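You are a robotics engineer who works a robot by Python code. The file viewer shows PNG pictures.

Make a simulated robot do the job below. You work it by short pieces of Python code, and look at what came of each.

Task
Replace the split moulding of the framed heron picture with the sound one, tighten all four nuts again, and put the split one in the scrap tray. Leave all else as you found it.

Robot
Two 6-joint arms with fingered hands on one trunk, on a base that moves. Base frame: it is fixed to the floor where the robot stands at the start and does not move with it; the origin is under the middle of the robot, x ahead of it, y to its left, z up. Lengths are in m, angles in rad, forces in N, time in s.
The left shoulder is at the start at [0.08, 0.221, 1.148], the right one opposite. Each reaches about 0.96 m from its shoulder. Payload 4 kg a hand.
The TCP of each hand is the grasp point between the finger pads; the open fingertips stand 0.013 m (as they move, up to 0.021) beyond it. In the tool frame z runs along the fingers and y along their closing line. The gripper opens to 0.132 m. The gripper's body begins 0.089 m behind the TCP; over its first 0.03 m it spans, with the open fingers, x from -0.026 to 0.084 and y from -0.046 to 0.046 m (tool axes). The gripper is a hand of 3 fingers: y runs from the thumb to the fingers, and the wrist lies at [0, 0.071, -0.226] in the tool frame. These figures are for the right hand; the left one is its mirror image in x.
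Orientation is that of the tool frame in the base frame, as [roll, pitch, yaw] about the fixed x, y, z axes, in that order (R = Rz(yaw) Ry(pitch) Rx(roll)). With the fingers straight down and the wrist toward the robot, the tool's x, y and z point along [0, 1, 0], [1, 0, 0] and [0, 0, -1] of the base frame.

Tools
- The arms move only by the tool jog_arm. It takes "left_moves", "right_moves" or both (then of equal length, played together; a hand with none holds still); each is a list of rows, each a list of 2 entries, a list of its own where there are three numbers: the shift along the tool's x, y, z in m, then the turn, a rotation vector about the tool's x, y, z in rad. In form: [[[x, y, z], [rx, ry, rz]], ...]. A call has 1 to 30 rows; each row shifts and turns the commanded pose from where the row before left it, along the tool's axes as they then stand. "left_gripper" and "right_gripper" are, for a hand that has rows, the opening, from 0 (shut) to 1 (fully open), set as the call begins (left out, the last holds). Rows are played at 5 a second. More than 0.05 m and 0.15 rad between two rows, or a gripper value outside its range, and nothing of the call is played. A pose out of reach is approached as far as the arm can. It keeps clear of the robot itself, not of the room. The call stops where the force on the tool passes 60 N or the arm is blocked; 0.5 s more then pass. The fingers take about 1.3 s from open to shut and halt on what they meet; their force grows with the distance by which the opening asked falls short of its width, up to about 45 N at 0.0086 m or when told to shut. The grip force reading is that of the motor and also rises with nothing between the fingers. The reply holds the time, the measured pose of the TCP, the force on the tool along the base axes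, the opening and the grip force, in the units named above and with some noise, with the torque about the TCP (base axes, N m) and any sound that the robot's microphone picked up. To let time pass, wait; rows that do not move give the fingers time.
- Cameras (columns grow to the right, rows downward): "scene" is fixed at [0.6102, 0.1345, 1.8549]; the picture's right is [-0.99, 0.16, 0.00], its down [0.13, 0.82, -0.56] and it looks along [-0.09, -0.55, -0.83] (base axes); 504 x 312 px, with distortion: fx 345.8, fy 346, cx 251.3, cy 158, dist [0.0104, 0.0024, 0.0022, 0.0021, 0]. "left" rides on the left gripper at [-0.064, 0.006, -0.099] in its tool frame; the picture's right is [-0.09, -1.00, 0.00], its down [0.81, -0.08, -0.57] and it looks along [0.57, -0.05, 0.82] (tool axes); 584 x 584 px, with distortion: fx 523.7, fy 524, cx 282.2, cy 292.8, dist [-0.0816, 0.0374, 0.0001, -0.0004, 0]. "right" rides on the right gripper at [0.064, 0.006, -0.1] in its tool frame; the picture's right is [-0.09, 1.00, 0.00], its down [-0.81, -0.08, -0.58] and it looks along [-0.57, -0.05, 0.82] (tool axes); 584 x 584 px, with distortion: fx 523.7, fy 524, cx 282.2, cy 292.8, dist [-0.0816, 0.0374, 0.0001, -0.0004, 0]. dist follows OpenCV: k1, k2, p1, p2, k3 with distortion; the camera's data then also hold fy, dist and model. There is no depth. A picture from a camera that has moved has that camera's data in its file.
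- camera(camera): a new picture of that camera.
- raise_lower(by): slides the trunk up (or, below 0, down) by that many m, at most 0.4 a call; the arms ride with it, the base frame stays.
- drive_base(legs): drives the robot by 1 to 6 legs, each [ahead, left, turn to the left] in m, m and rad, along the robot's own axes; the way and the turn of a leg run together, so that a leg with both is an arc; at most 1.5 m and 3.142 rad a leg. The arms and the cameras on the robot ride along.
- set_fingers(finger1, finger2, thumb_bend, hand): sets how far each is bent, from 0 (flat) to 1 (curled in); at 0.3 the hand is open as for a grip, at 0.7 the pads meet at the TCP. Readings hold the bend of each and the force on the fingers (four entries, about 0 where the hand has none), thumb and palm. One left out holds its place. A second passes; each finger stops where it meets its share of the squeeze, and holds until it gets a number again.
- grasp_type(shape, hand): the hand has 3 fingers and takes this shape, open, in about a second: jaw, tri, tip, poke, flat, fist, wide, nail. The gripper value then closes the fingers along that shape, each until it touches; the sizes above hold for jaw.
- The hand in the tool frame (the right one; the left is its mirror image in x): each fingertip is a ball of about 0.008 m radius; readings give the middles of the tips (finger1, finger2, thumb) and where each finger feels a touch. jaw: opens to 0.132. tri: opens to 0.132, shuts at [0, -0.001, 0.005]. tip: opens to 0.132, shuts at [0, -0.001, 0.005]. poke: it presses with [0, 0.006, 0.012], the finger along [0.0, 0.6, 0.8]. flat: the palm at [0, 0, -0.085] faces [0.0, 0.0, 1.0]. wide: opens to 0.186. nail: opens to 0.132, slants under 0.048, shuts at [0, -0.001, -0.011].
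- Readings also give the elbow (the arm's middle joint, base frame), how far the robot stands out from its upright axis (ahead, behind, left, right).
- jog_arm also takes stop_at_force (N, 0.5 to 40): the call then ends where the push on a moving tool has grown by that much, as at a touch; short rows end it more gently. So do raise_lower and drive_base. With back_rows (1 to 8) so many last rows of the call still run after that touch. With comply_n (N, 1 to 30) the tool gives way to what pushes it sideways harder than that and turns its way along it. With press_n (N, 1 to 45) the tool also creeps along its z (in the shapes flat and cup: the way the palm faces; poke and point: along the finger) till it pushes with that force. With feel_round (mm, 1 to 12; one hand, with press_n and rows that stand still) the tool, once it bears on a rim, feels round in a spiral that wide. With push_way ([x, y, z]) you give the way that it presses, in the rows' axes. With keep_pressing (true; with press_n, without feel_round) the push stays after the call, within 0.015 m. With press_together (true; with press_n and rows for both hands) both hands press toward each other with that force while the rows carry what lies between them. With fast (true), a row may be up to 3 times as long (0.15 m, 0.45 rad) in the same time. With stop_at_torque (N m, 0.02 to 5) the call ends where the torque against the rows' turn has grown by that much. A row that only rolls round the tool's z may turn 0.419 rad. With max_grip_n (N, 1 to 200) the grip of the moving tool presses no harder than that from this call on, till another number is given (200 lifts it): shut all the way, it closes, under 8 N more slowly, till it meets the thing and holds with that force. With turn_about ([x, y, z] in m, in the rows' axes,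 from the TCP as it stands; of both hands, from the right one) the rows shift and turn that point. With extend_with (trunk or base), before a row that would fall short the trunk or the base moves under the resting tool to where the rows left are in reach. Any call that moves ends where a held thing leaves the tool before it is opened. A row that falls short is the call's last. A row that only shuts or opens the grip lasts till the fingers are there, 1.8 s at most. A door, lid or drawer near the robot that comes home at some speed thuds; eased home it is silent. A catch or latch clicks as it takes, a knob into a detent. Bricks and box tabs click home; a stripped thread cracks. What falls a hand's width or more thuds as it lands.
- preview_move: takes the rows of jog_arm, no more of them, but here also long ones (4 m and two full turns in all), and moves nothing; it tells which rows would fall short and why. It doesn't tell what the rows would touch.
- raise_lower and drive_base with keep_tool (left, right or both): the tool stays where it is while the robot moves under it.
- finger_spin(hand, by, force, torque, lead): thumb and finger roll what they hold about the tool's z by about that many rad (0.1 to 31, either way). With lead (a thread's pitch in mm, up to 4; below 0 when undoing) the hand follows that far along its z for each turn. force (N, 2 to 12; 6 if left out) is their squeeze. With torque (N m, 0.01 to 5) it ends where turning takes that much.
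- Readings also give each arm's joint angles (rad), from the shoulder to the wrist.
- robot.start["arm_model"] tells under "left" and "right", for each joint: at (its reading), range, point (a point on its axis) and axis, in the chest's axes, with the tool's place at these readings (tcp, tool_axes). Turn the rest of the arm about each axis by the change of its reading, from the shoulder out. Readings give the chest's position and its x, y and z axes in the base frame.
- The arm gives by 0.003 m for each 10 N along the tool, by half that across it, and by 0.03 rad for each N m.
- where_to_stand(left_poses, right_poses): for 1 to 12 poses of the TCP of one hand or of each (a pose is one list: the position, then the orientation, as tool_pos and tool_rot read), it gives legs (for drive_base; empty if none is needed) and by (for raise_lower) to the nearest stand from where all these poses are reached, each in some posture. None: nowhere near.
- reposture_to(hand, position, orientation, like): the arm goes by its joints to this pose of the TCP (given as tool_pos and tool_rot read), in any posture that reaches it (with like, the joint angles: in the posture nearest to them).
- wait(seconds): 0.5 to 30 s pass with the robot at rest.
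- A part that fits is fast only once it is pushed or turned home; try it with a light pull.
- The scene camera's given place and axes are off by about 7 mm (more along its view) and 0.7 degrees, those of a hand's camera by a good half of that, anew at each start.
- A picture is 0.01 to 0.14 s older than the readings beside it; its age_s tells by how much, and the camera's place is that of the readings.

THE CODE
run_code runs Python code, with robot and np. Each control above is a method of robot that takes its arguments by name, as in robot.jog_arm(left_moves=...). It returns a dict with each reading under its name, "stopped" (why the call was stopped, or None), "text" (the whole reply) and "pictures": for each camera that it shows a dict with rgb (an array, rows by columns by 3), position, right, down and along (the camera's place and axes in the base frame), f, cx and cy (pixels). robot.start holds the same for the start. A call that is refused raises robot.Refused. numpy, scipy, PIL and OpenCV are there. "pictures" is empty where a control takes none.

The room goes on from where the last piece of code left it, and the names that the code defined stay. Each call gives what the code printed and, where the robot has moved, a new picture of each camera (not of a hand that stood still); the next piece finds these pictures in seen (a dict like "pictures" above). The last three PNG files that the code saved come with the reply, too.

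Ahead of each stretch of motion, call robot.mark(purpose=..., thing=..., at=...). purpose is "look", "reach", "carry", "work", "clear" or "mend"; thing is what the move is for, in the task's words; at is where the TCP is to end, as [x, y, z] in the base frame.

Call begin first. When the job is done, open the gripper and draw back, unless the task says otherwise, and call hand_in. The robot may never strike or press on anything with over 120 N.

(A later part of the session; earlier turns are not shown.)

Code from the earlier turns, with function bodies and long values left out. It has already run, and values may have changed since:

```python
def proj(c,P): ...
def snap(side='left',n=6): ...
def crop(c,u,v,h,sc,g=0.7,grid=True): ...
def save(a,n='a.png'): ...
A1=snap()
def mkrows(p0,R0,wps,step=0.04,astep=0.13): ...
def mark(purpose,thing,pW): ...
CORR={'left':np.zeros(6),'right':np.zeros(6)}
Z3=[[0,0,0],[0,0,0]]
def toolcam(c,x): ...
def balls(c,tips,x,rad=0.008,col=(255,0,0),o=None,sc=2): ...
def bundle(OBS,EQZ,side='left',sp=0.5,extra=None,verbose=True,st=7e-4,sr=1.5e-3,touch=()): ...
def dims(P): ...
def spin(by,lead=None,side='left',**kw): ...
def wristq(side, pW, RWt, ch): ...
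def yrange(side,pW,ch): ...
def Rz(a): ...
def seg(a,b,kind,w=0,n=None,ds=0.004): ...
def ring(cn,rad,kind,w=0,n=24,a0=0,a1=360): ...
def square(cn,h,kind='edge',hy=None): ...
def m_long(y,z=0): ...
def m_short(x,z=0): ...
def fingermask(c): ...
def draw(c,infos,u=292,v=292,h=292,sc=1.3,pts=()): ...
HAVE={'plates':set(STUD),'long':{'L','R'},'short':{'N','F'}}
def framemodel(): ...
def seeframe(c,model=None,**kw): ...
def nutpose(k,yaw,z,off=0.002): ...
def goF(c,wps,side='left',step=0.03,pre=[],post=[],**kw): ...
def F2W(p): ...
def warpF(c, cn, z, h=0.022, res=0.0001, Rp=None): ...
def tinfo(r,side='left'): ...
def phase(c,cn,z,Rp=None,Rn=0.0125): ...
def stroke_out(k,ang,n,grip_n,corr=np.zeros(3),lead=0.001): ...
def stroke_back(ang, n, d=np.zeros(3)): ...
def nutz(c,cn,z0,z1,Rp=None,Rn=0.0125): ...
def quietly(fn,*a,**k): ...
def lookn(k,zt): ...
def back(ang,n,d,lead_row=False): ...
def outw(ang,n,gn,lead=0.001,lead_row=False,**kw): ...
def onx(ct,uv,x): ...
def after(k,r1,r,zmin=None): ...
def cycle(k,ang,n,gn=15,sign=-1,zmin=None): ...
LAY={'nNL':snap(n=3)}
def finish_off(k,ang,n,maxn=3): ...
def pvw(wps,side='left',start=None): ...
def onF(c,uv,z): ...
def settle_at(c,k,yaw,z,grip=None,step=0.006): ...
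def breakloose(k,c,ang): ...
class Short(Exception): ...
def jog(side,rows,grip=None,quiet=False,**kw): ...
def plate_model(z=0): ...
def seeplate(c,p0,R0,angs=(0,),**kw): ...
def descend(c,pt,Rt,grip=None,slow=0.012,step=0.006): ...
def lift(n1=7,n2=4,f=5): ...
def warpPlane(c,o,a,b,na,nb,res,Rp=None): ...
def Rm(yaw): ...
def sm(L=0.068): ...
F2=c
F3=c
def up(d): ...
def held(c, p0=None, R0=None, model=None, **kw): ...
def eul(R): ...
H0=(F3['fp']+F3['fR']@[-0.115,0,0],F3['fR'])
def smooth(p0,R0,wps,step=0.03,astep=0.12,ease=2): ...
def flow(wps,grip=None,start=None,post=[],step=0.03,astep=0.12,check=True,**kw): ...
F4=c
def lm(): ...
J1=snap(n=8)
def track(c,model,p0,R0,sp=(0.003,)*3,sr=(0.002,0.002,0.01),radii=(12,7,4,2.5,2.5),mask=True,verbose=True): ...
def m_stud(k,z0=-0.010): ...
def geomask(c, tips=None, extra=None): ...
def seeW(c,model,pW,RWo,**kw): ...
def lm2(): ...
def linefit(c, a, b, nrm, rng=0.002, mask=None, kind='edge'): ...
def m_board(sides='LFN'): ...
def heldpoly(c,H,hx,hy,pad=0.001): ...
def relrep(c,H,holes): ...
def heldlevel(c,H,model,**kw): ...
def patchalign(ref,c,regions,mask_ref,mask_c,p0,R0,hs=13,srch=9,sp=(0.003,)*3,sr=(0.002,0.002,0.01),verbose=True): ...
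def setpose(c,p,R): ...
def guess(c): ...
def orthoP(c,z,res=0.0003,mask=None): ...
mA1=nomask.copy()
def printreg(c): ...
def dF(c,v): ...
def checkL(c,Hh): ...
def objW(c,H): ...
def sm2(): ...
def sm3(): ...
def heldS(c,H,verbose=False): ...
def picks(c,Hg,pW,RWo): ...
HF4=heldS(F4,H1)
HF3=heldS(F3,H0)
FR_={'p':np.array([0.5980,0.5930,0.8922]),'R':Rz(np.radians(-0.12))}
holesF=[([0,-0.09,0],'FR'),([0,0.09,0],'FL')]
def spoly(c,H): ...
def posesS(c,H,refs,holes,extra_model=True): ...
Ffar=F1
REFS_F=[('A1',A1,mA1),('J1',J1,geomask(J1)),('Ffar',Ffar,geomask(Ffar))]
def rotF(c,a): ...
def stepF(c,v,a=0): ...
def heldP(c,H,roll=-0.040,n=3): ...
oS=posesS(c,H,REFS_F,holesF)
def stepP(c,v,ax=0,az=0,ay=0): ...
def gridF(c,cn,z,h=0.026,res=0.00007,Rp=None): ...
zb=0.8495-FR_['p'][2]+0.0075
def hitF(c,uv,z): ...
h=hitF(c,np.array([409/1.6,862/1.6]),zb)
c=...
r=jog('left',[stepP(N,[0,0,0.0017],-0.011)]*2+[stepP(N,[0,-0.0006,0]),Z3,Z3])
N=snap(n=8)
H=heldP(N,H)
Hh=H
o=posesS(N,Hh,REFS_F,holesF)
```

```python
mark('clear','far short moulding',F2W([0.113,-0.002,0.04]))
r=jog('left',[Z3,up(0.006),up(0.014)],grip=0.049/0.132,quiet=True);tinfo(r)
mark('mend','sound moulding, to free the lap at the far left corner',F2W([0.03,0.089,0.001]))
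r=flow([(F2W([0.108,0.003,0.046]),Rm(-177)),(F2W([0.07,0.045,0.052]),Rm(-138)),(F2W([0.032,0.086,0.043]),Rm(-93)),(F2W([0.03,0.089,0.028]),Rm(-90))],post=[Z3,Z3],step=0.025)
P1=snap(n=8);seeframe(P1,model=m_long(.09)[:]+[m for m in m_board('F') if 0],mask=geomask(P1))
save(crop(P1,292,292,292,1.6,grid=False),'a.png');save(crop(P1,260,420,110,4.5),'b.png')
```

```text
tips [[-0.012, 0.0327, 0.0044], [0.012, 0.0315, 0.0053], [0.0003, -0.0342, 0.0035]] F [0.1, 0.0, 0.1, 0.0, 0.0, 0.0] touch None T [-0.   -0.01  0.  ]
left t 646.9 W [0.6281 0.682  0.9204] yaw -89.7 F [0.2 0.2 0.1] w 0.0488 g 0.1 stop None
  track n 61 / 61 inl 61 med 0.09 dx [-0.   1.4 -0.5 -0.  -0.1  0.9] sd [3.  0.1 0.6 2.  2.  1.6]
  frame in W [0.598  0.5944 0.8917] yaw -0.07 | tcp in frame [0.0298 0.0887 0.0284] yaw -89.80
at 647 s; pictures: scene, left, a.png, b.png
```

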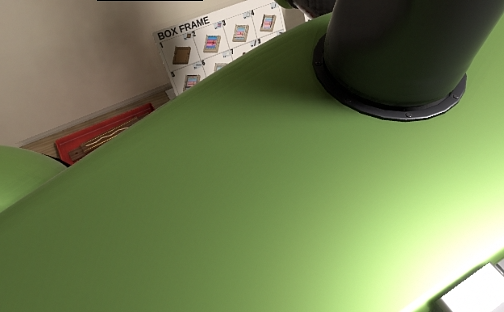

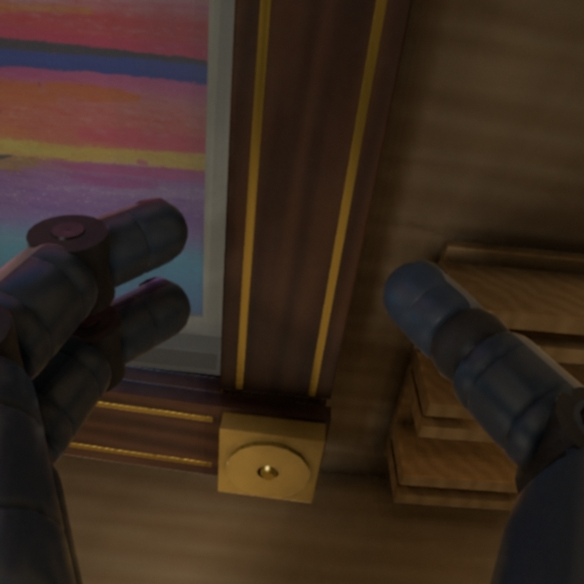

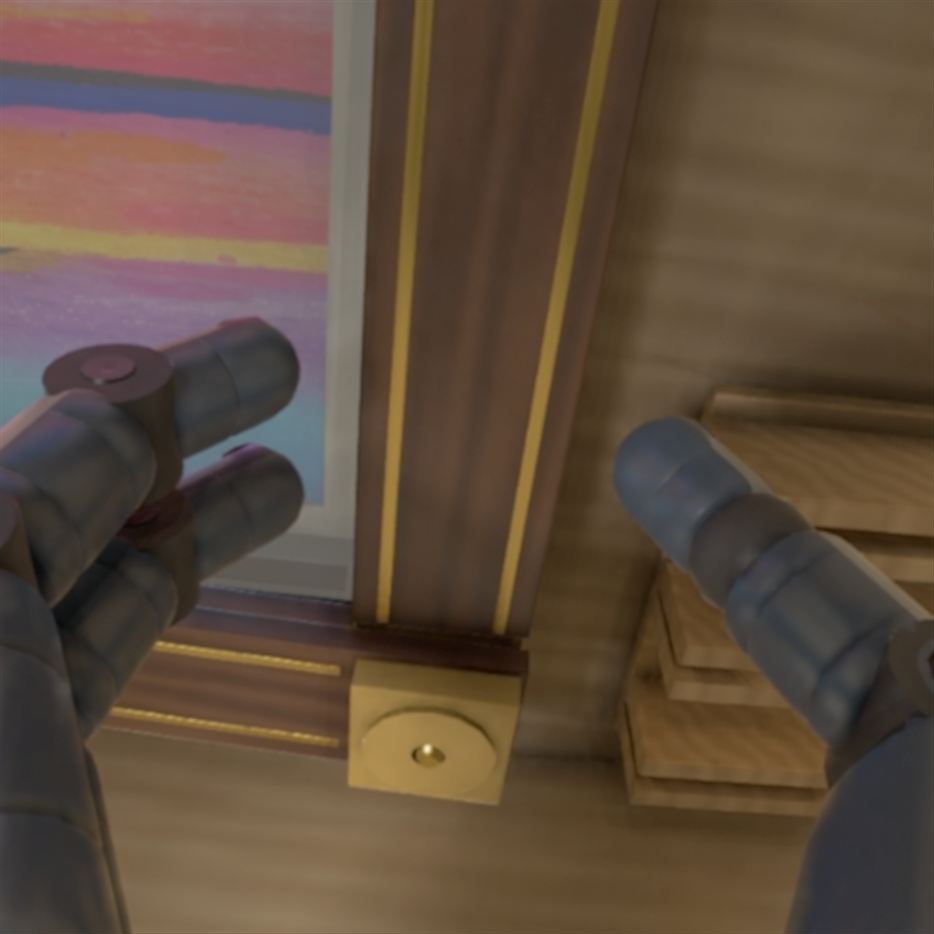

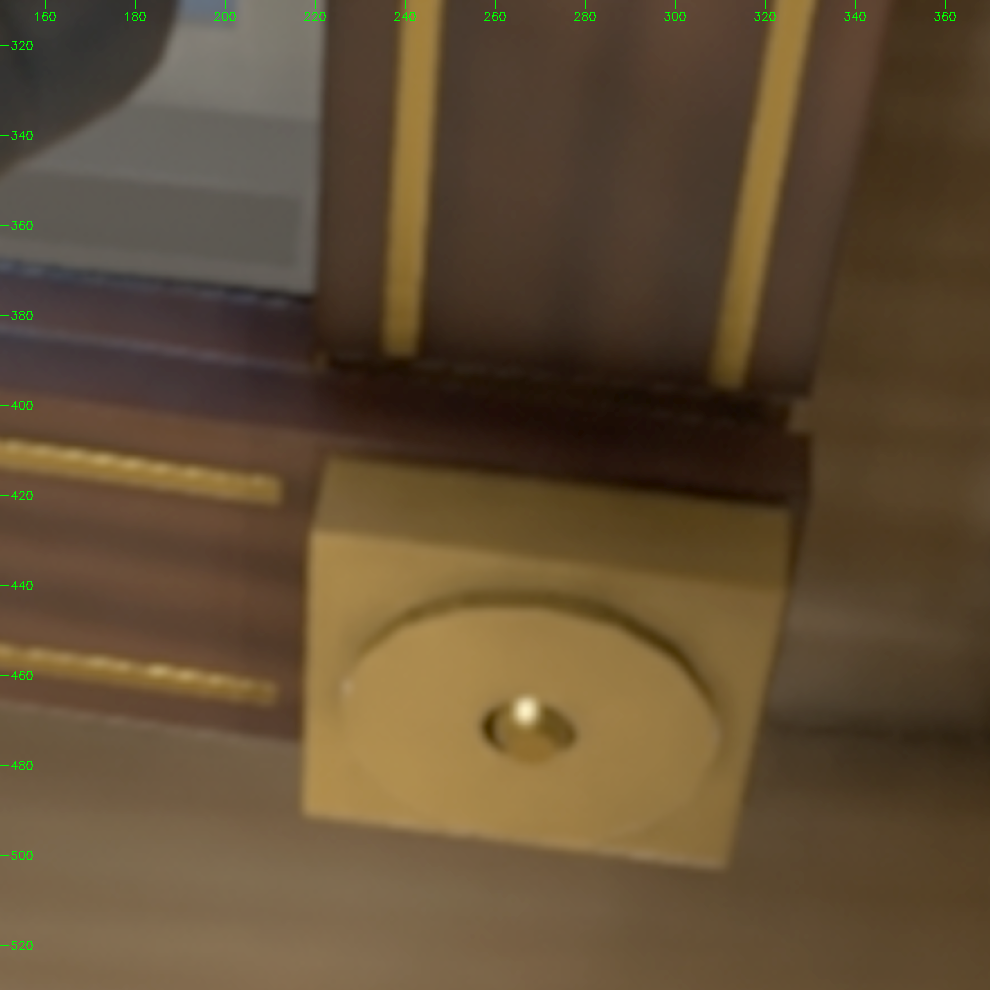

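```python
pt=np.array([0.03,0.0892,0.0008])
rows=mkrows(P1['tpF'],P1['tRF'],[(pt+[0,0,0.012],Rm(-90),0.008),(pt,Rm(-90),0.005)])
r=jog('left',rows+[Z3]);tinfo(r)
r=jog('left',[Z3]*2,grip=0.0,max_grip_n=9);tinfo(r)
P2=snap(n=6);seeframe(P2,model=m_long(.09),mask=geomask(P2))
r=jog('left',[stepF(P2,[0,0.0005,0])]*4+[Z3],stop_at_force=3);tinfo(r)
P3=snap(n=6);seeframe(P3,model=m_long(.09),mask=geomask(P3))
save(np.hstack([crop(P2,260,450,100,4),crop(P3,260,450,100,4)]),'b.png')
```

```text
left t 648.3 W [0.6278 0.6815 0.8924] yaw -89.7 F [ 0.   0.1 -0.8] w 0.0488 g 0.1 stop None
    tips [[-0.012, 0.0327, 0.0044], [0.012, 0.0315, 0.0053], [0.0003, -0.0342, 0.0035]] F [0.0, 0.0, 0.1, 0.0, 0.0, 0.1] touch None T [ 0.02 -0.02 -0.02]
left t 649.6 W [0.6279 0.6818 0.8919] yaw -89.8 F [-1.2  0.3  0.5] w 0.0358 g 9.0 stop None
    tips [[-0.0123, 0.0255, 0.0049], [0.0115, 0.0248, 0.0056], [-0.0006, -0.0272, 0.0041]] F [3.8, 4.7, 0.0, 0.0, 8.5, 0.0] touch [[-0.0119, 0.0204, 0.005], [0.0113, 0.0193, 0.0047], [-0.0003, -0.0209, 0.0043]] T [ 0.01 -0.01  0.  ]
  track n 63 / 63 inl 63 med 0.07 dx [-0.   0.5  0.1  0.  -0.1  2.8] sd [3.  0.1 0.4 2.  2.  1.3]
  frame in W [0.598  0.5935 0.8923] yaw 0.04 | tcp in frame [0.0295 0.0894 0.0001] yaw -89.81
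left t 650.8 W [0.6271 0.684  0.8925] yaw -89.8 F [ 0.  -0.4 -0.4] w 0.0359 g 9.0 stop None
    tips [[-0.0123, 0.0255, 0.0049], [0.0115, 0.0248, 0.0056], [-0.0006, -0.0272, 0.0041]] F [4.1, 5.3, 0.0, 0.0, 8.8, 0.1] touch [[-0.0113, 0.0198, 0.0045], [0.0114, 0.0189, 0.0048], [0.0, -0.0202, 0.0045]] T [-0.03  0.01 -0.02]
  track n 63 / 63 inl 63 med 0.06 dx [-0.   2.  -1.6 -0.1 -0.1  3.6] sd [3.  0.1 0.4 2.  2.  1.3]
  frame in W [0.598  0.595  0.8906] yaw 0.08 | tcp in frame [ 0.0292  0.0897 -0.    ] yaw -89.93
at 651 s; pictures: scene, left, b.png
```

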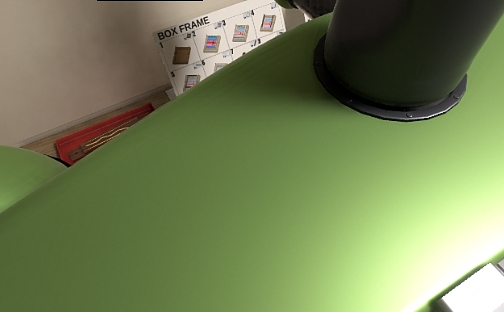

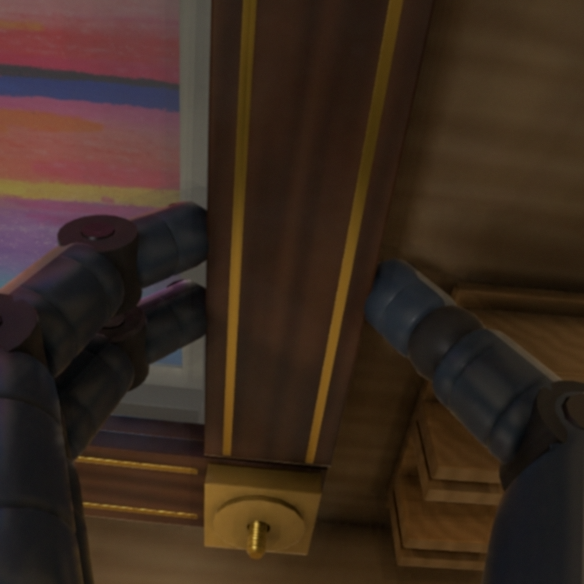

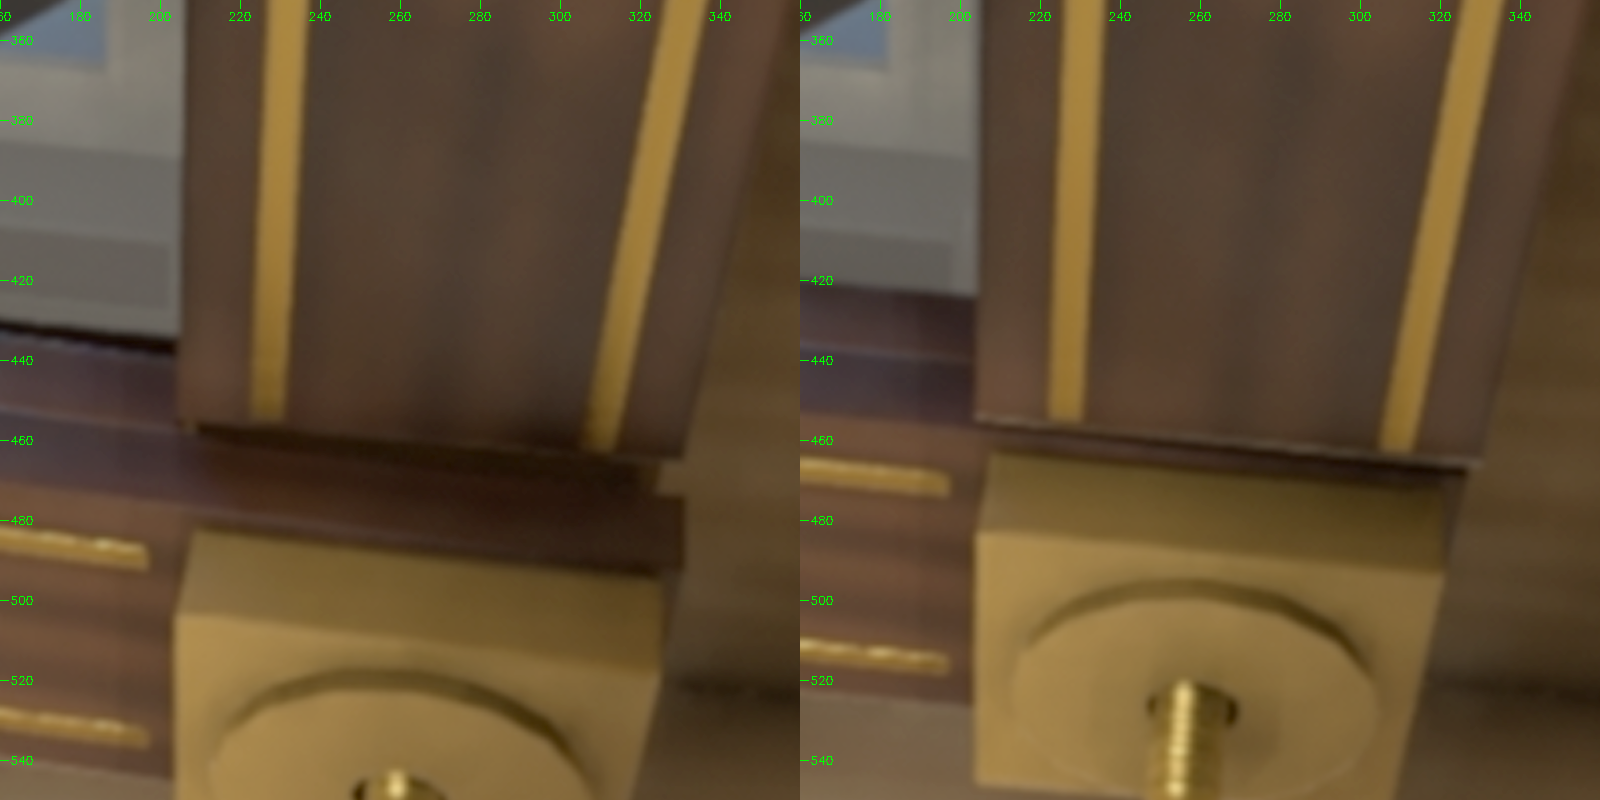

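```python
HAVE['short']={'F'}
mark('clear','sound moulding',F2W([0.03,0.09,0.03]))
r=jog('left',[Z3,up(0.006),up(0.018)],grip=0.049/0.132,quiet=True)
Hq=quietly(held,LAY['sN'],*H0)[:2];pW,RWo=objW(LAY['sN'],Hq);print(pW,eul(RWo))
mark('reach','near short moulding',[0.523,0.858,0.866])
r=flow([([0.605,0.70,0.94],Rm(-90)),([0.54,0.82,0.935],Rm(-90)),([0.523,0.858,0.915],Rm(-90)),([0.523,0.858,0.893],Rm(-90))],post=[Z3,Z3],step=0.035)
M2=snap(n=4);p,R,inf=seeW(M2,sm2(),pW,RWo,radii=(12,7,4,2.5,2.5));save(draw(M2,[inf],sc=1.5))
```

```text
[0.5194 0.8573 0.8635] [ 0.12 -0.14 89.49]
left t 655.2 W [0.5226 0.8578 0.8966] yaw -90.3 F [ 0.3 -1.1  0.5] w 0.048 g 0.1 stop None
  track n 93 / 103 inl 73 med 0.14 dx [ 0.6  0.1 -0.  -0.5  0.   1.5] sd [0.1 0.7 0.6 2.  2.  1.5]
  obj in W [0.5192 0.858  0.8635] | tcp in obj [ 0.0012 -0.0024  0.0326] yaw -179.89
at 655 s; pictures: scene, left, a.png
```

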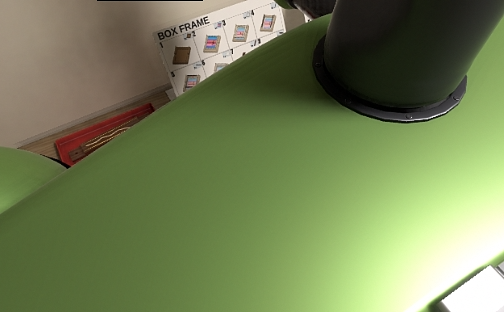

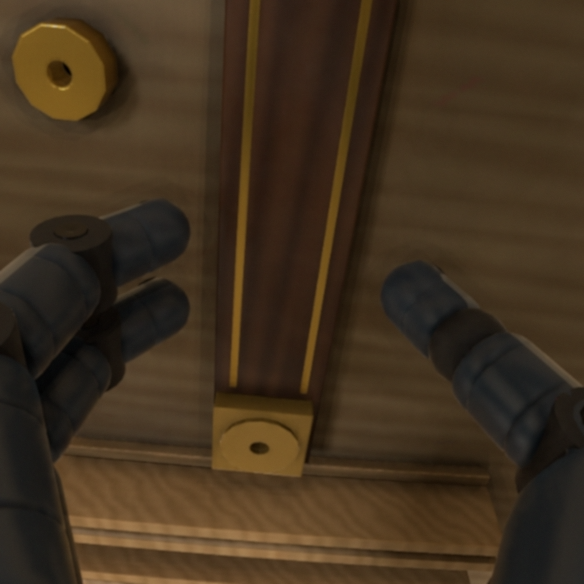

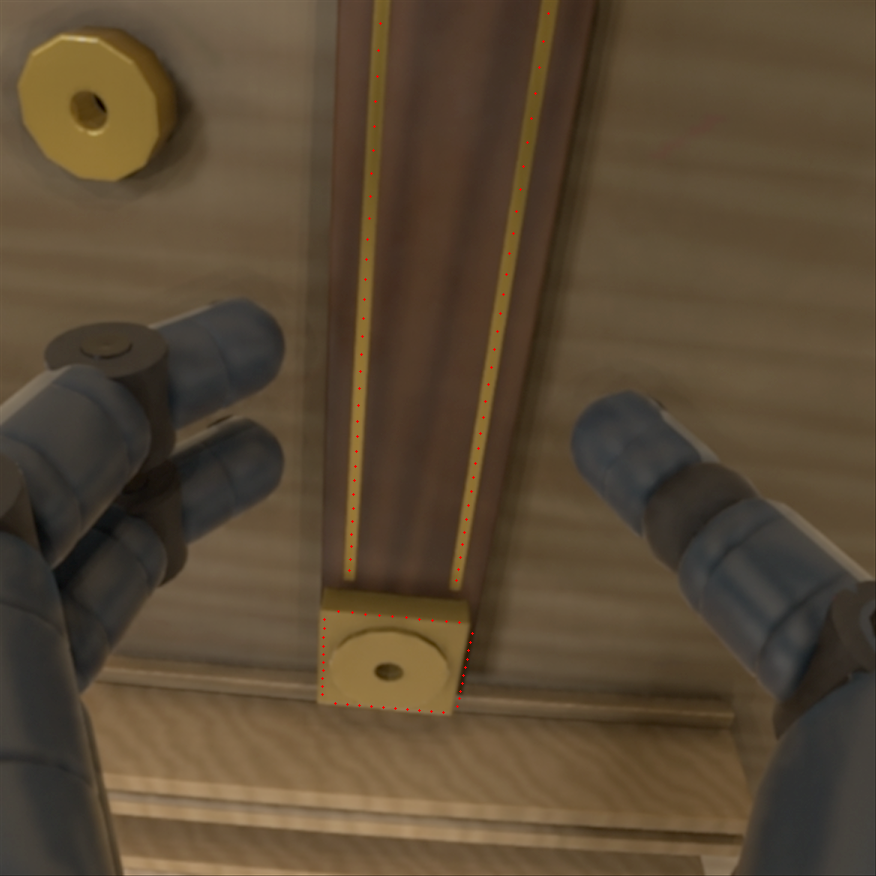

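```python
pWm=np.array([0.5192,0.858,0.8635])
pt=np.array([0.0008,-0.002,0.0007])
rows=mkrows(M2['tpF'],M2['tRF'],[(pt+[0,0,0.016],Rm(-180),0.007),(pt,Rm(-180),0.005)])
r=jog('left',rows+[Z3]);tinfo(r)
c=snap(n=3);p,R,inf=seeW(c,sm2(),pWm,RWo,radii=(14,8,4,2.5,2.5))
assert abs(c['tpF'][2]-0.0007)<0.0014 and abs(c['tpF'][0])<0.003
r=jog('left',[Z3]*2,grip=0.0,max_grip_n=18);tinfo(r)
mark('carry','near short moulding with its corner plates',F2W([-0.1145,-0.002,0.001]))
r=jog('left',[up(0.003),up(0.006),up(0.01),Z3]);tinfo(r)
M3=snap(n=6);Hh=heldP(M3,(p,R));Hh=heldP(M3,Hh)
c=dict(F3);HF3=heldP(c,HF3)
save(np.hstack([gridF(M3,(0,-0.09),0.0099,Rp=Hh),gridF(F3,(0,-0.09),0.0099,Rp=HF3)]))
```

```text
left t 657.4 W [0.5227 0.8574 0.8649] yaw -90.3 F [-0.5 -0.7  2.4] w 0.0484 g 0.0 stop None
    tips [[-0.0115, 0.0319, 0.0044], [0.0115, 0.0318, 0.0057], [0.0006, -0.0324, 0.0043]] F [0.1, 0.1, 0.0, 0.0, 1.7, 0.1] touch [None, None, [0.0011, -0.0362, 0.0145]] T [ 0.04  0.01 -0.01]
  track n 91 / 104 inl 81 med 0.14 dx [-0.  -0.2 -0.7 -0.7  0.  -0.7] sd [0.  0.6 0.4 1.9 2.  1.1]
  obj in W [0.5194 0.858  0.8628] | tcp in obj [ 0.0009 -0.0033  0.0018] yaw -179.80
left t 658.8 W [0.5224 0.8584 0.8655] yaw -90.3 F [-0.4  0.9  1.7] w 0.0327 g 18.4 stop None
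    tips [[-0.0115, 0.0247, 0.0051], [0.0126, 0.023, 0.0047], [0.0004, -0.0237, 0.0029]] F [8.1, 8.1, 0.1, 0.1, 17.1, 0.0] touch [[-0.0117, 0.0195, 0.0048], [0.0111, 0.0201, 0.0048], [0.0002, -0.0198, 0.0036]] T [-0.03 -0.02  0.01]
left t 659.9 W [0.5235 0.8565 0.8821] yaw -90.4 F [-0.2  0.2 -0.3] w 0.0327 g 18.0 stop None
    tips [[-0.0115, 0.0247, 0.0051], [0.0126, 0.023, 0.0047], [0.0004, -0.0237, 0.0029]] F [8.1, 8.4, 0.0, 0.1, 16.6, 0.0] touch [[-0.0124, 0.0202, 0.0053], [0.0113, 0.0204, 0.0049], [0.0001, -0.0199, 0.0034]] T [0.   0.   0.05]
   held [-3.05 -0.11  1.39] pitch 0.0204 roll -0.040 fit 0.08 74 | plate [  0.06 -89.54   7.9 ] turn -0.25
   held [-3.07 -0.11  1.4 ] pitch 0.0209 roll -0.040 fit 0.08 74 | plate [  0.07 -89.54   7.9 ] turn -0.18
   held [-2.37  0.2   0.94] pitch 0.0038 roll -0.040 fit 0.05 75 | plate [  0.97 -89.     7.88] turn -1.19
at 660 s; pictures: scene, left, a.png
```

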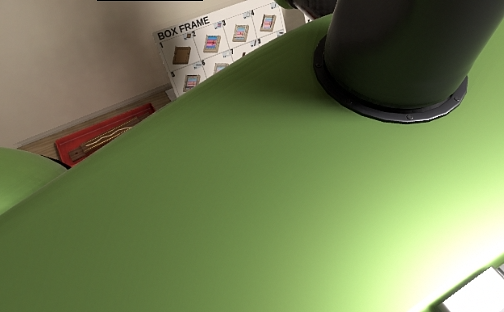

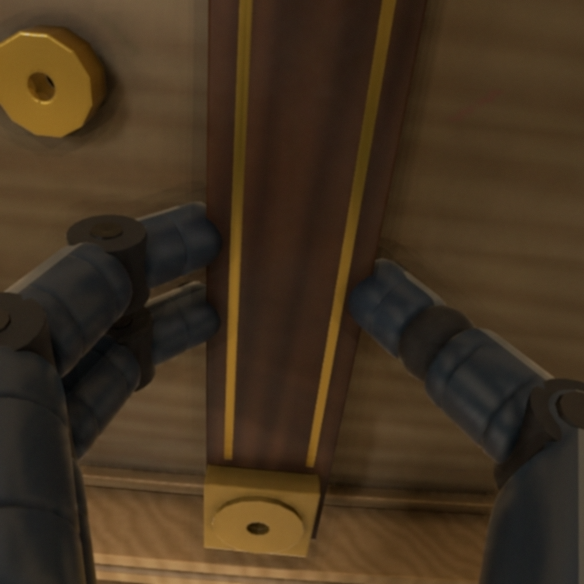

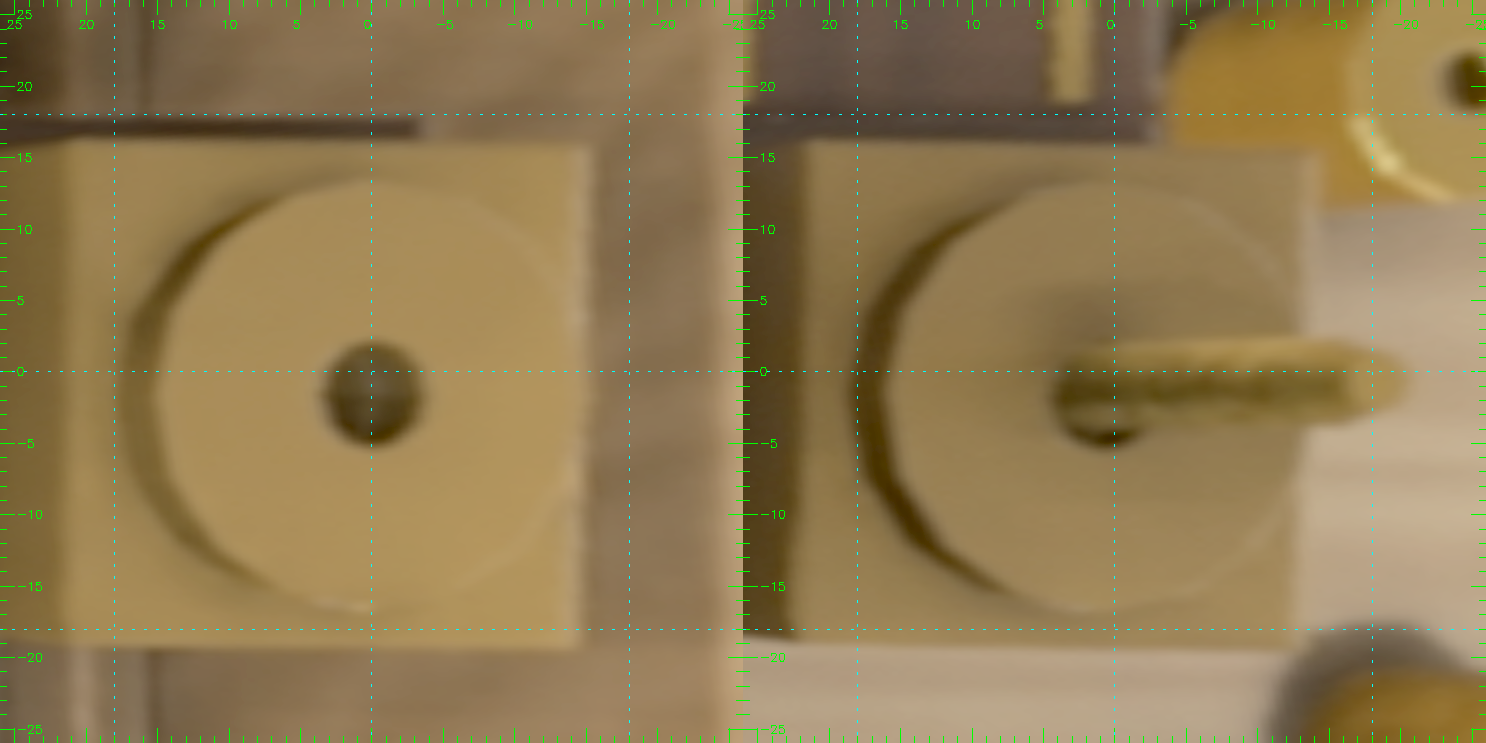

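```python
FR_={'p':np.array([0.5985,0.5935,0.8922]),'R':Rz(np.radians(-0.12))}
Rt=FR_['R']@Hh[1].T
pt=F2W([-0.115,0,0.0325])-Rt@Hh[0];print(pt,eul(Rt),eul(Rm(-180)))
r=flow([([0.522,0.853,0.92],Rm(-90)),([0.51,0.78,0.95],Rm(-115)),([0.492,0.655,0.955],Rm(-163)),(pt+[0.0005,0.003,0.02],Rt),(pt,Rt)],step=0.025,post=[Z3]*2)
holesN=[([0,-0.09,0],'NR'),([0,0.09,0],'NL')]
REFS_N=[('A1',A1,mA1),('J1',J1,geomask(J1)),('F2',F2,geomask(F2))]
print('seated');oS=posesS(dict(F3),HF3,REFS_N,holesN)
N=snap(n=8);Hh=heldP(N,Hh);o=posesS(N,Hh,REFS_N,holesN);print(((o-oS)*1000).round(2))
save(np.hstack([crop(N,292,292,292,1.3,grid=False),crop(F2,292,292,292,1.3,grid=False)]))
```

```text
[0.4834 0.5906 0.926 ] [ 126.   -127.39   -3.84] [ 126.12 -126.12   -2.53]
left t 664.0 W [0.4851 0.5878 0.9282] yaw 179.8 F [-0.6  0.  -0.6] w 0.0318 g 17.9 stop None
seated
   A1 34 [[1.21, -0.37, -0.28], [1.26, -0.37, -0.31]] | with gold lines y [-0.52 -0.52]
   J1 12 [[1.39, -0.05, -0.77], [1.76, -0.05, -0.78]] | with gold lines y [-1.08 -1.08]
   F2 239 [[0.2, 0.64, 0.28], [1.35, 0.64, 0.24]] | with gold lines y [0.58 0.58]
   held [-3.05 -0.73  1.69] pitch 0.0236 roll -0.040 fit 0.07 74 | plate [ -0.01 -89.66   7.89] turn -0.07
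   A1 58 [[2.67, -0.59, 34.74], [1.85, -0.59, 33.93]] | with gold lines y [-0.22 -0.22]
   J1 14 [[2.89, -0.25, 34.18], [2.23, -0.26, 33.36]] | with gold lines y [-0.76 -0.76]
   F2 193 [[1.75, 0.23, 34.66], [2.23, 0.22, 33.87]] | with gold lines y [0.09 0.09]
[[[ 1.46 -0.21 35.02]
  [ 0.59 -0.22 34.24]]

 [[ 1.5  -0.2  34.94]
  [ 0.47 -0.21 34.14]]

 [[ 1.54 -0.42 34.38]
  [ 0.88 -0.42 33.63]]]
at 664 s; pictures: scene, left, a.png
```

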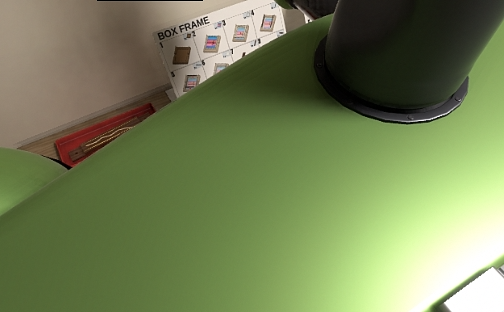

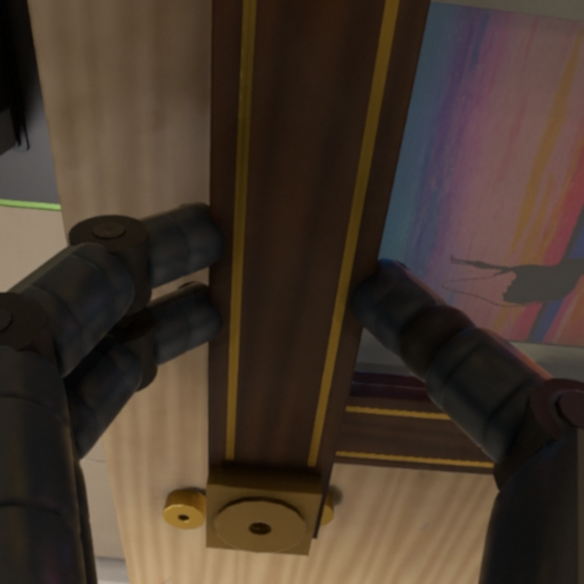

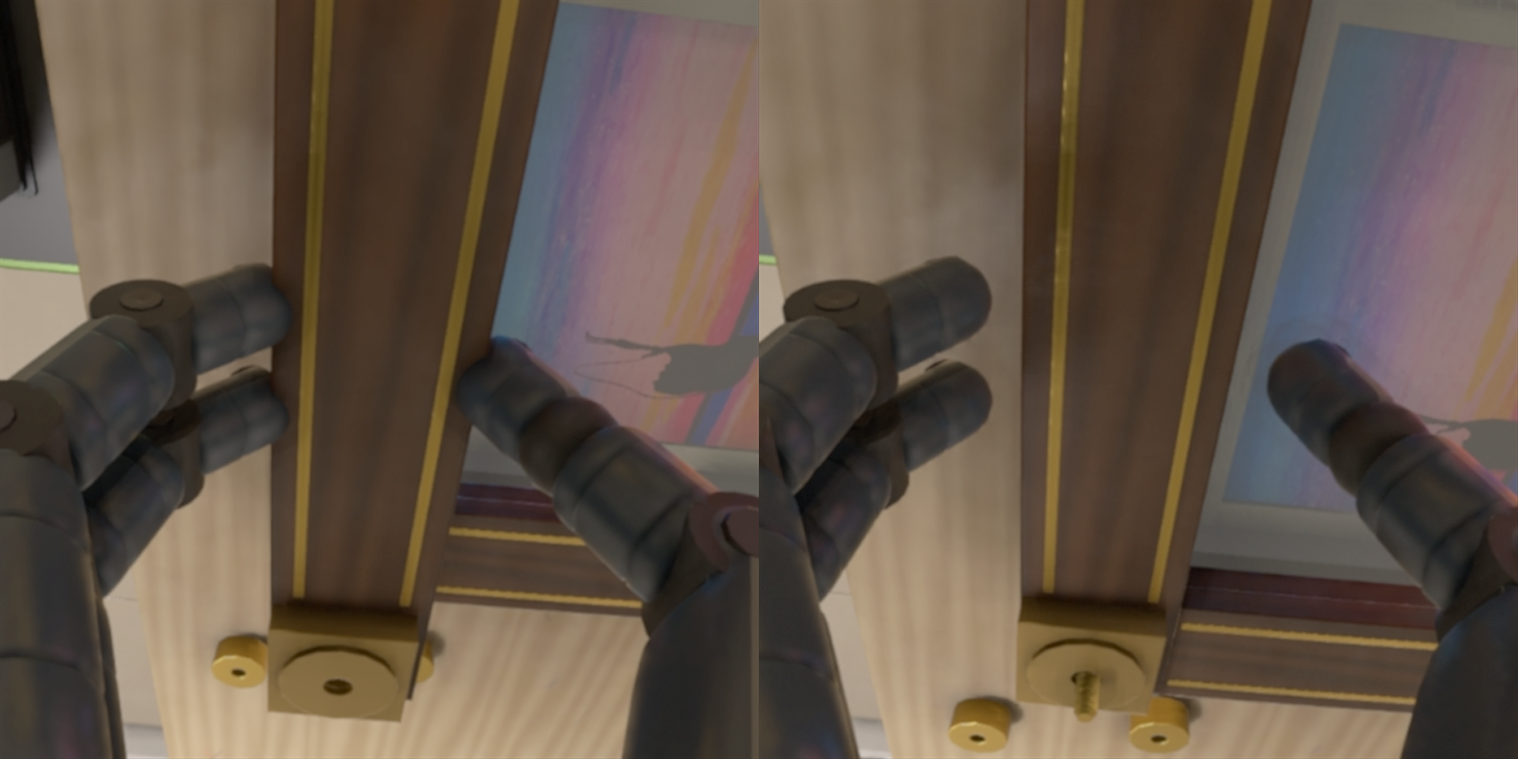

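```python
mark('work','near short moulding with its corner plates',F2W([-0.1145,-0.003,0.001]))
r=jog('left',[stepF(N,[-0.001,0.0003,-0.002],-0.0055),stepF(N,[0,0,-0.002]),Z3,Z3])
N=snap(n=8);Hh=heldP(N,Hh);o=posesS(N,Hh,REFS_N,holesN);print(((o-oS)*1000).round(2).mean(0))
```

```text
left t 665.0 W [0.4834 0.59   0.923 ] yaw 179.2 F [ 0.9  0.2 -1.4] w 0.0318 g 17.8 stop None
   held [-2.95 -0.73  1.7 ] pitch 0.0227 roll -0.040 fit 0.07 74 | plate [  0.04 -89.7    7.89] turn -0.04
   A1 55 [[1.04, 0.51, 30.4], [1.73, 0.51, 29.49]] | with gold lines y [1.05 1.05]
   J1 15 [[1.14, 0.87, 29.83], [2.22, 0.87, 28.91]] | with gold lines y [0.5  0.49]
   F2 204 [[0.11, 1.3, 30.16], [2.22, 1.28, 29.27]] | with gold lines y [1.22 1.21]
[[-0.17    0.8233 30.39  ]
 [ 0.6067  0.8133 29.5067]]
at 665 s; pictures: scene, left
```

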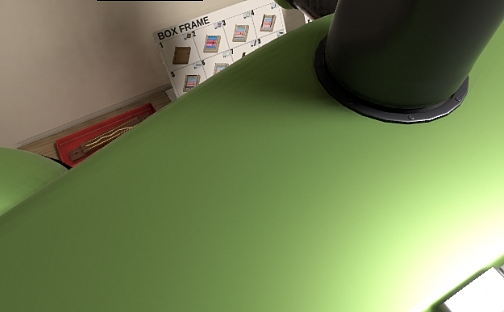

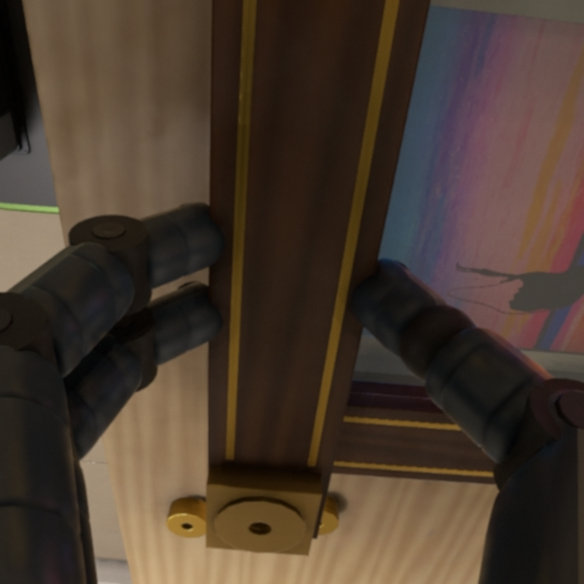

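```python
r=jog('left',[stepF(N,[-0.0002,-0.0006,-0.0005],0.003)]+[stepF(N,[0,0,-0.001])]*6+[Z3],stop_at_force=2.5);tinfo(r)
N=snap(n=8);Hh=heldP(N,Hh);o=posesS(N,Hh,REFS_N,holesN);print(((o-oS)*1000).round(2).mean(0))
```

```text
left t 666.7 W [0.4826 0.5885 0.9184] yaw 179.2 F [-0.4  0.  -0.7] w 0.0315 g 17.9 stop None
    tips [[-0.0112, 0.0235, 0.0052], [0.0126, 0.023, 0.0047], [0.0003, -0.0236, 0.0034]] F [8.4, 8.2, 0.0, 0.1, 16.1, 0.1] touch [[-0.0123, 0.0196, 0.0054], [0.0105, 0.0192, 0.0051], [0.0006, -0.0212, 0.0041]] T [-0.03 -0.02 -0.02]
   held [-3.09 -0.7   1.7 ] pitch 0.0306 roll -0.040 fit 0.08 74 | plate [  0.05 -89.65   7.89] turn -0.03
   A1 52 [[0.75, -0.1, 24.62], [1.31, -0.11, 22.43]] | with gold lines y [0.23 0.22]
   J1 16 [[0.9, 0.16, 23.28], [2.1, 0.14, 21.1]] | with gold lines y [-1.1  -1.12]
   F2 215 [[-0.25, 0.79, 24.65], [1.61, 0.76, 22.46]] | with gold lines y [0.65 0.63]
[[-0.4667  0.21   24.44  ]
 [ 0.2167  0.19   22.28  ]]
at 667 s; pictures: scene, left
```

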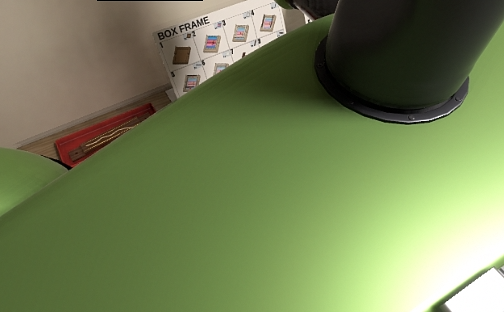

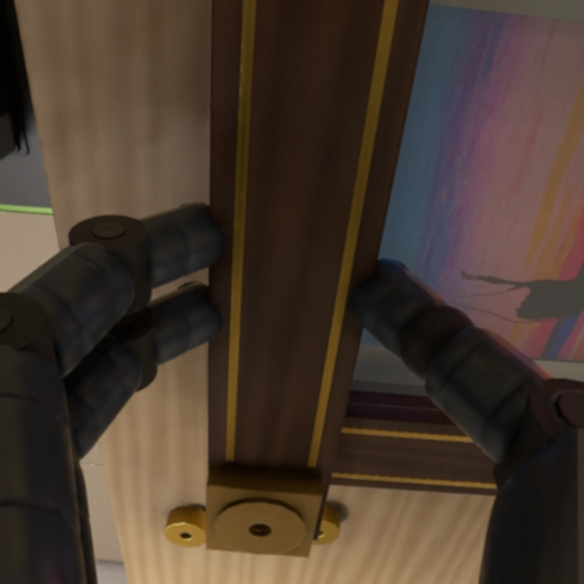

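```python
r=jog('left',[stepF(N,[0.0004,0,0],0.005),stepF(N,[0,0,-0.001]),stepF(N,[0,0,-0.0008]),Z3],stop_at_force=2.5);tinfo(r)
N=snap(n=8);Hh=heldP(N,Hh);o=posesS(N,Hh,REFS_N,holesN);print(((o-oS)*1000).round(2).mean(0))
```

```text
left t 667.8 W [0.4832 0.5882 0.9151] yaw 179.7 F [-1.4  1.4 -0.6] w 0.0309 g 18.4 stop None
    tips [[-0.0132, 0.0216, 0.0052], [0.0121, 0.0221, 0.0048], [0.0001, -0.0231, 0.0024]] F [8.1, 8.4, 0.1, 0.0, 15.6, 0.0] touch [[-0.0121, 0.0208, 0.0056], [0.01, 0.0196, 0.0043], [-0.0001, -0.0199, 0.0038]] T [ 0.01  0.01 -0.01]
   held [-3.21 -0.53  2.1 ] pitch 0.0330 roll -0.040 fit 0.1 74 | plate [ -1.08 -89.69   7.89] turn -0.4
   A1 48 [[0.99, -0.42, 22.14], [1.07, -0.44, 19.48]] | with gold lines y [-0.11 -0.13]
   J1 15 [[1.32, -0.03, 21.35], [1.61, -0.05, 18.7]] | with gold lines y [-0.95 -0.97]
   F2 217 [[0.03, 0.49, 21.99], [1.51, 0.47, 19.34]] | with gold lines y [0.13 0.11]
[[-0.1567 -0.06   22.0833]
 [-0.0567 -0.08   19.46  ]]
at 668 s; pictures: scene
```

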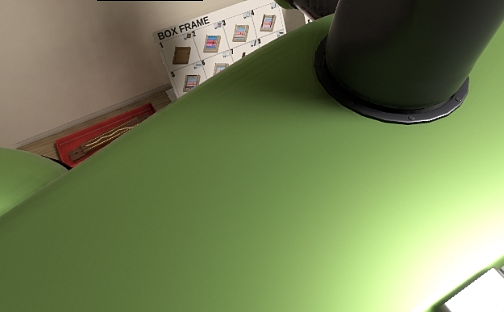

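```python
r=jog('left',[stepP(N,[0,0.0002,-0.0007],0.004)]*2+[stepF(N,[0,0,-0.0007])]*7+[Z3],stop_at_force=2.5);tinfo(r)
N=snap(n=8);Hh=heldP(N,Hh);o=posesS(N,Hh,REFS_N,holesN);print(((o-oS)*1000).round(2).mean(0))
save(np.hstack([gridF(N,(0,-0.09),0.0099,Rp=Hh),crop(N,270,480,92.9,4)[:743]]))
```

```text
left t 670.0 W [0.4843 0.5882 0.9102] yaw 179.7 F [-0.5  0.6 -1. ] w 0.0313 g 18.0 stop None
    tips [[-0.0132, 0.0216, 0.0052], [0.0121, 0.0221, 0.0048], [0.0001, -0.0231, 0.0024]] F [8.2, 8.3, 0.1, 0.0, 16.2, 0.0] touch [[-0.0121, 0.0198, 0.0046], [0.011, 0.0204, 0.0046], [-0.0003, -0.0196, 0.003]] T [-0.02 -0.03  0.  ]
   held [-3.02  0.12  2.85] pitch 0.0323 roll -0.040 fit 0.09 74 | plate [ -0.84 -89.53   7.89] turn -0.46
   A1 46 [[0.91, -0.36, 15.03], [1.03, -0.36, 14.24]] | with gold lines y [-0.24 -0.24]
   J1 15 [[1.2, -0.32, 14.67], [1.34, -0.32, 13.88]] | with gold lines y [-0.64 -0.64]
   F2 228 [[0.02, 0.46, 14.92], [1.4, 0.45, 14.14]] | with gold lines y [0.03 0.02]
[[-0.2233 -0.1467 15.1267]
 [-0.2    -0.15   14.3767]]
at 670 s; pictures: scene, left, a.png
```

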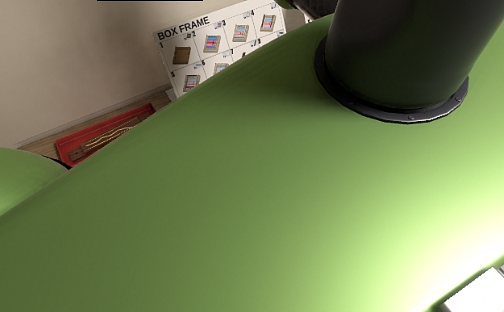

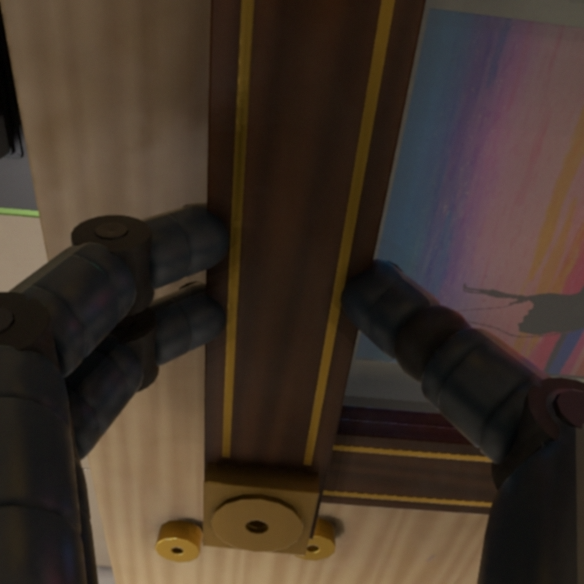

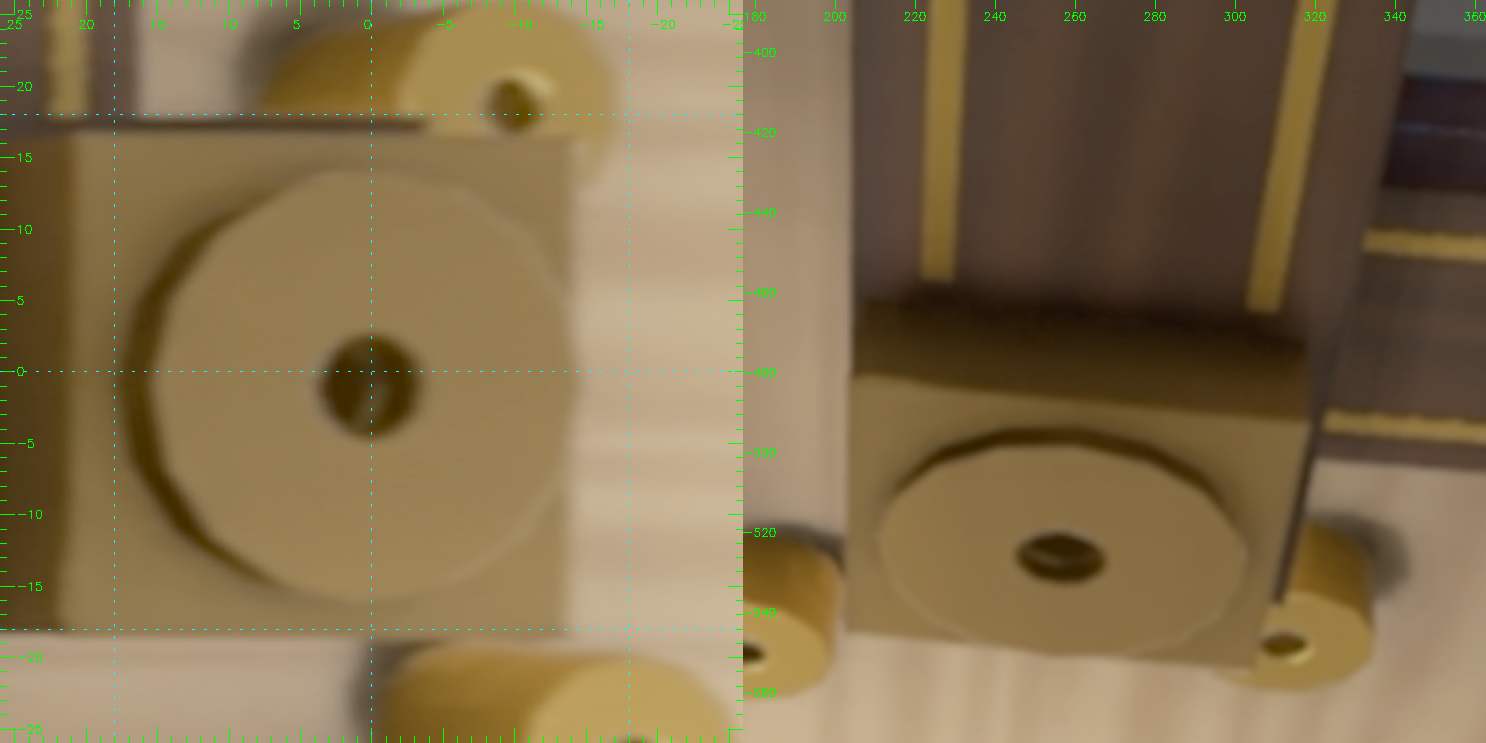

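```python
r=jog('left',[stepF(N,[-0.0003,0.0003,-0.002])]+[stepF(N,[0,0,-0.002])]*4+[Z3],stop_at_force=2.5);tinfo(r)
N=snap(n=8);Hh=heldP(N,Hh);o=posesS(N,Hh,REFS_N,holesN);d=(o-oS).mean(0);print((d*1000).round(2))
if d[:,2].max()<0.0058 and not r['stopped']:
    r=jog('left',[stepF(N,[0,0,-0.001])]*7,stop_at_force=3.5);tinfo(r)
    N=snap(n=8);Hh=heldP(N,Hh);o=posesS(N,Hh,REFS_N,holesN);d=(o-oS).mean(0);print((d*1000).round(2))
save(np.hstack([gridF(N,(0,-0.09),0.0099,Rp=Hh),crop(N,270,480,92.9,4)[:743]]))
```

```text
left t 671.5 W [0.4832 0.588  0.9005] yaw 179.8 F [-0.2  0.2 -0.6] w 0.0312 g 17.8 stop None
    tips [[-0.0132, 0.0216, 0.0052], [0.0121, 0.0221, 0.0048], [0.0001, -0.0231, 0.0024]] F [8.2, 8.4, 0.1, 0.1, 16.7, 0.0] touch [[-0.0124, 0.0197, 0.0049], [0.0116, 0.0199, 0.005], [-0.0007, -0.0204, 0.0034]] T [ 0.05 -0.02  0.  ]
   held [-3.06  0.12  2.64] pitch 0.0017 roll -0.040 fit 0.1 74 | plate [ -0.66 -89.5    7.89] turn -0.49
   A1 39 [[0.77, -0.18, 2.21], [1.05, -0.24, 6.78]] | with gold lines y [-0.19 -0.25]
   J1 15 [[0.97, 0.66, 2.0], [1.36, 0.6, 6.59]] | with gold lines y [-0.4  -0.46]
   F2 238 [[-0.29, 0.92, 2.53], [1.29, 0.85, 7.11]] | with gold lines y [0.6  0.53]
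[[-0.45  0.39  2.5 ]
 [-0.22  0.33  7.11]]
at 671 s; pictures: scene, left, a.png
```

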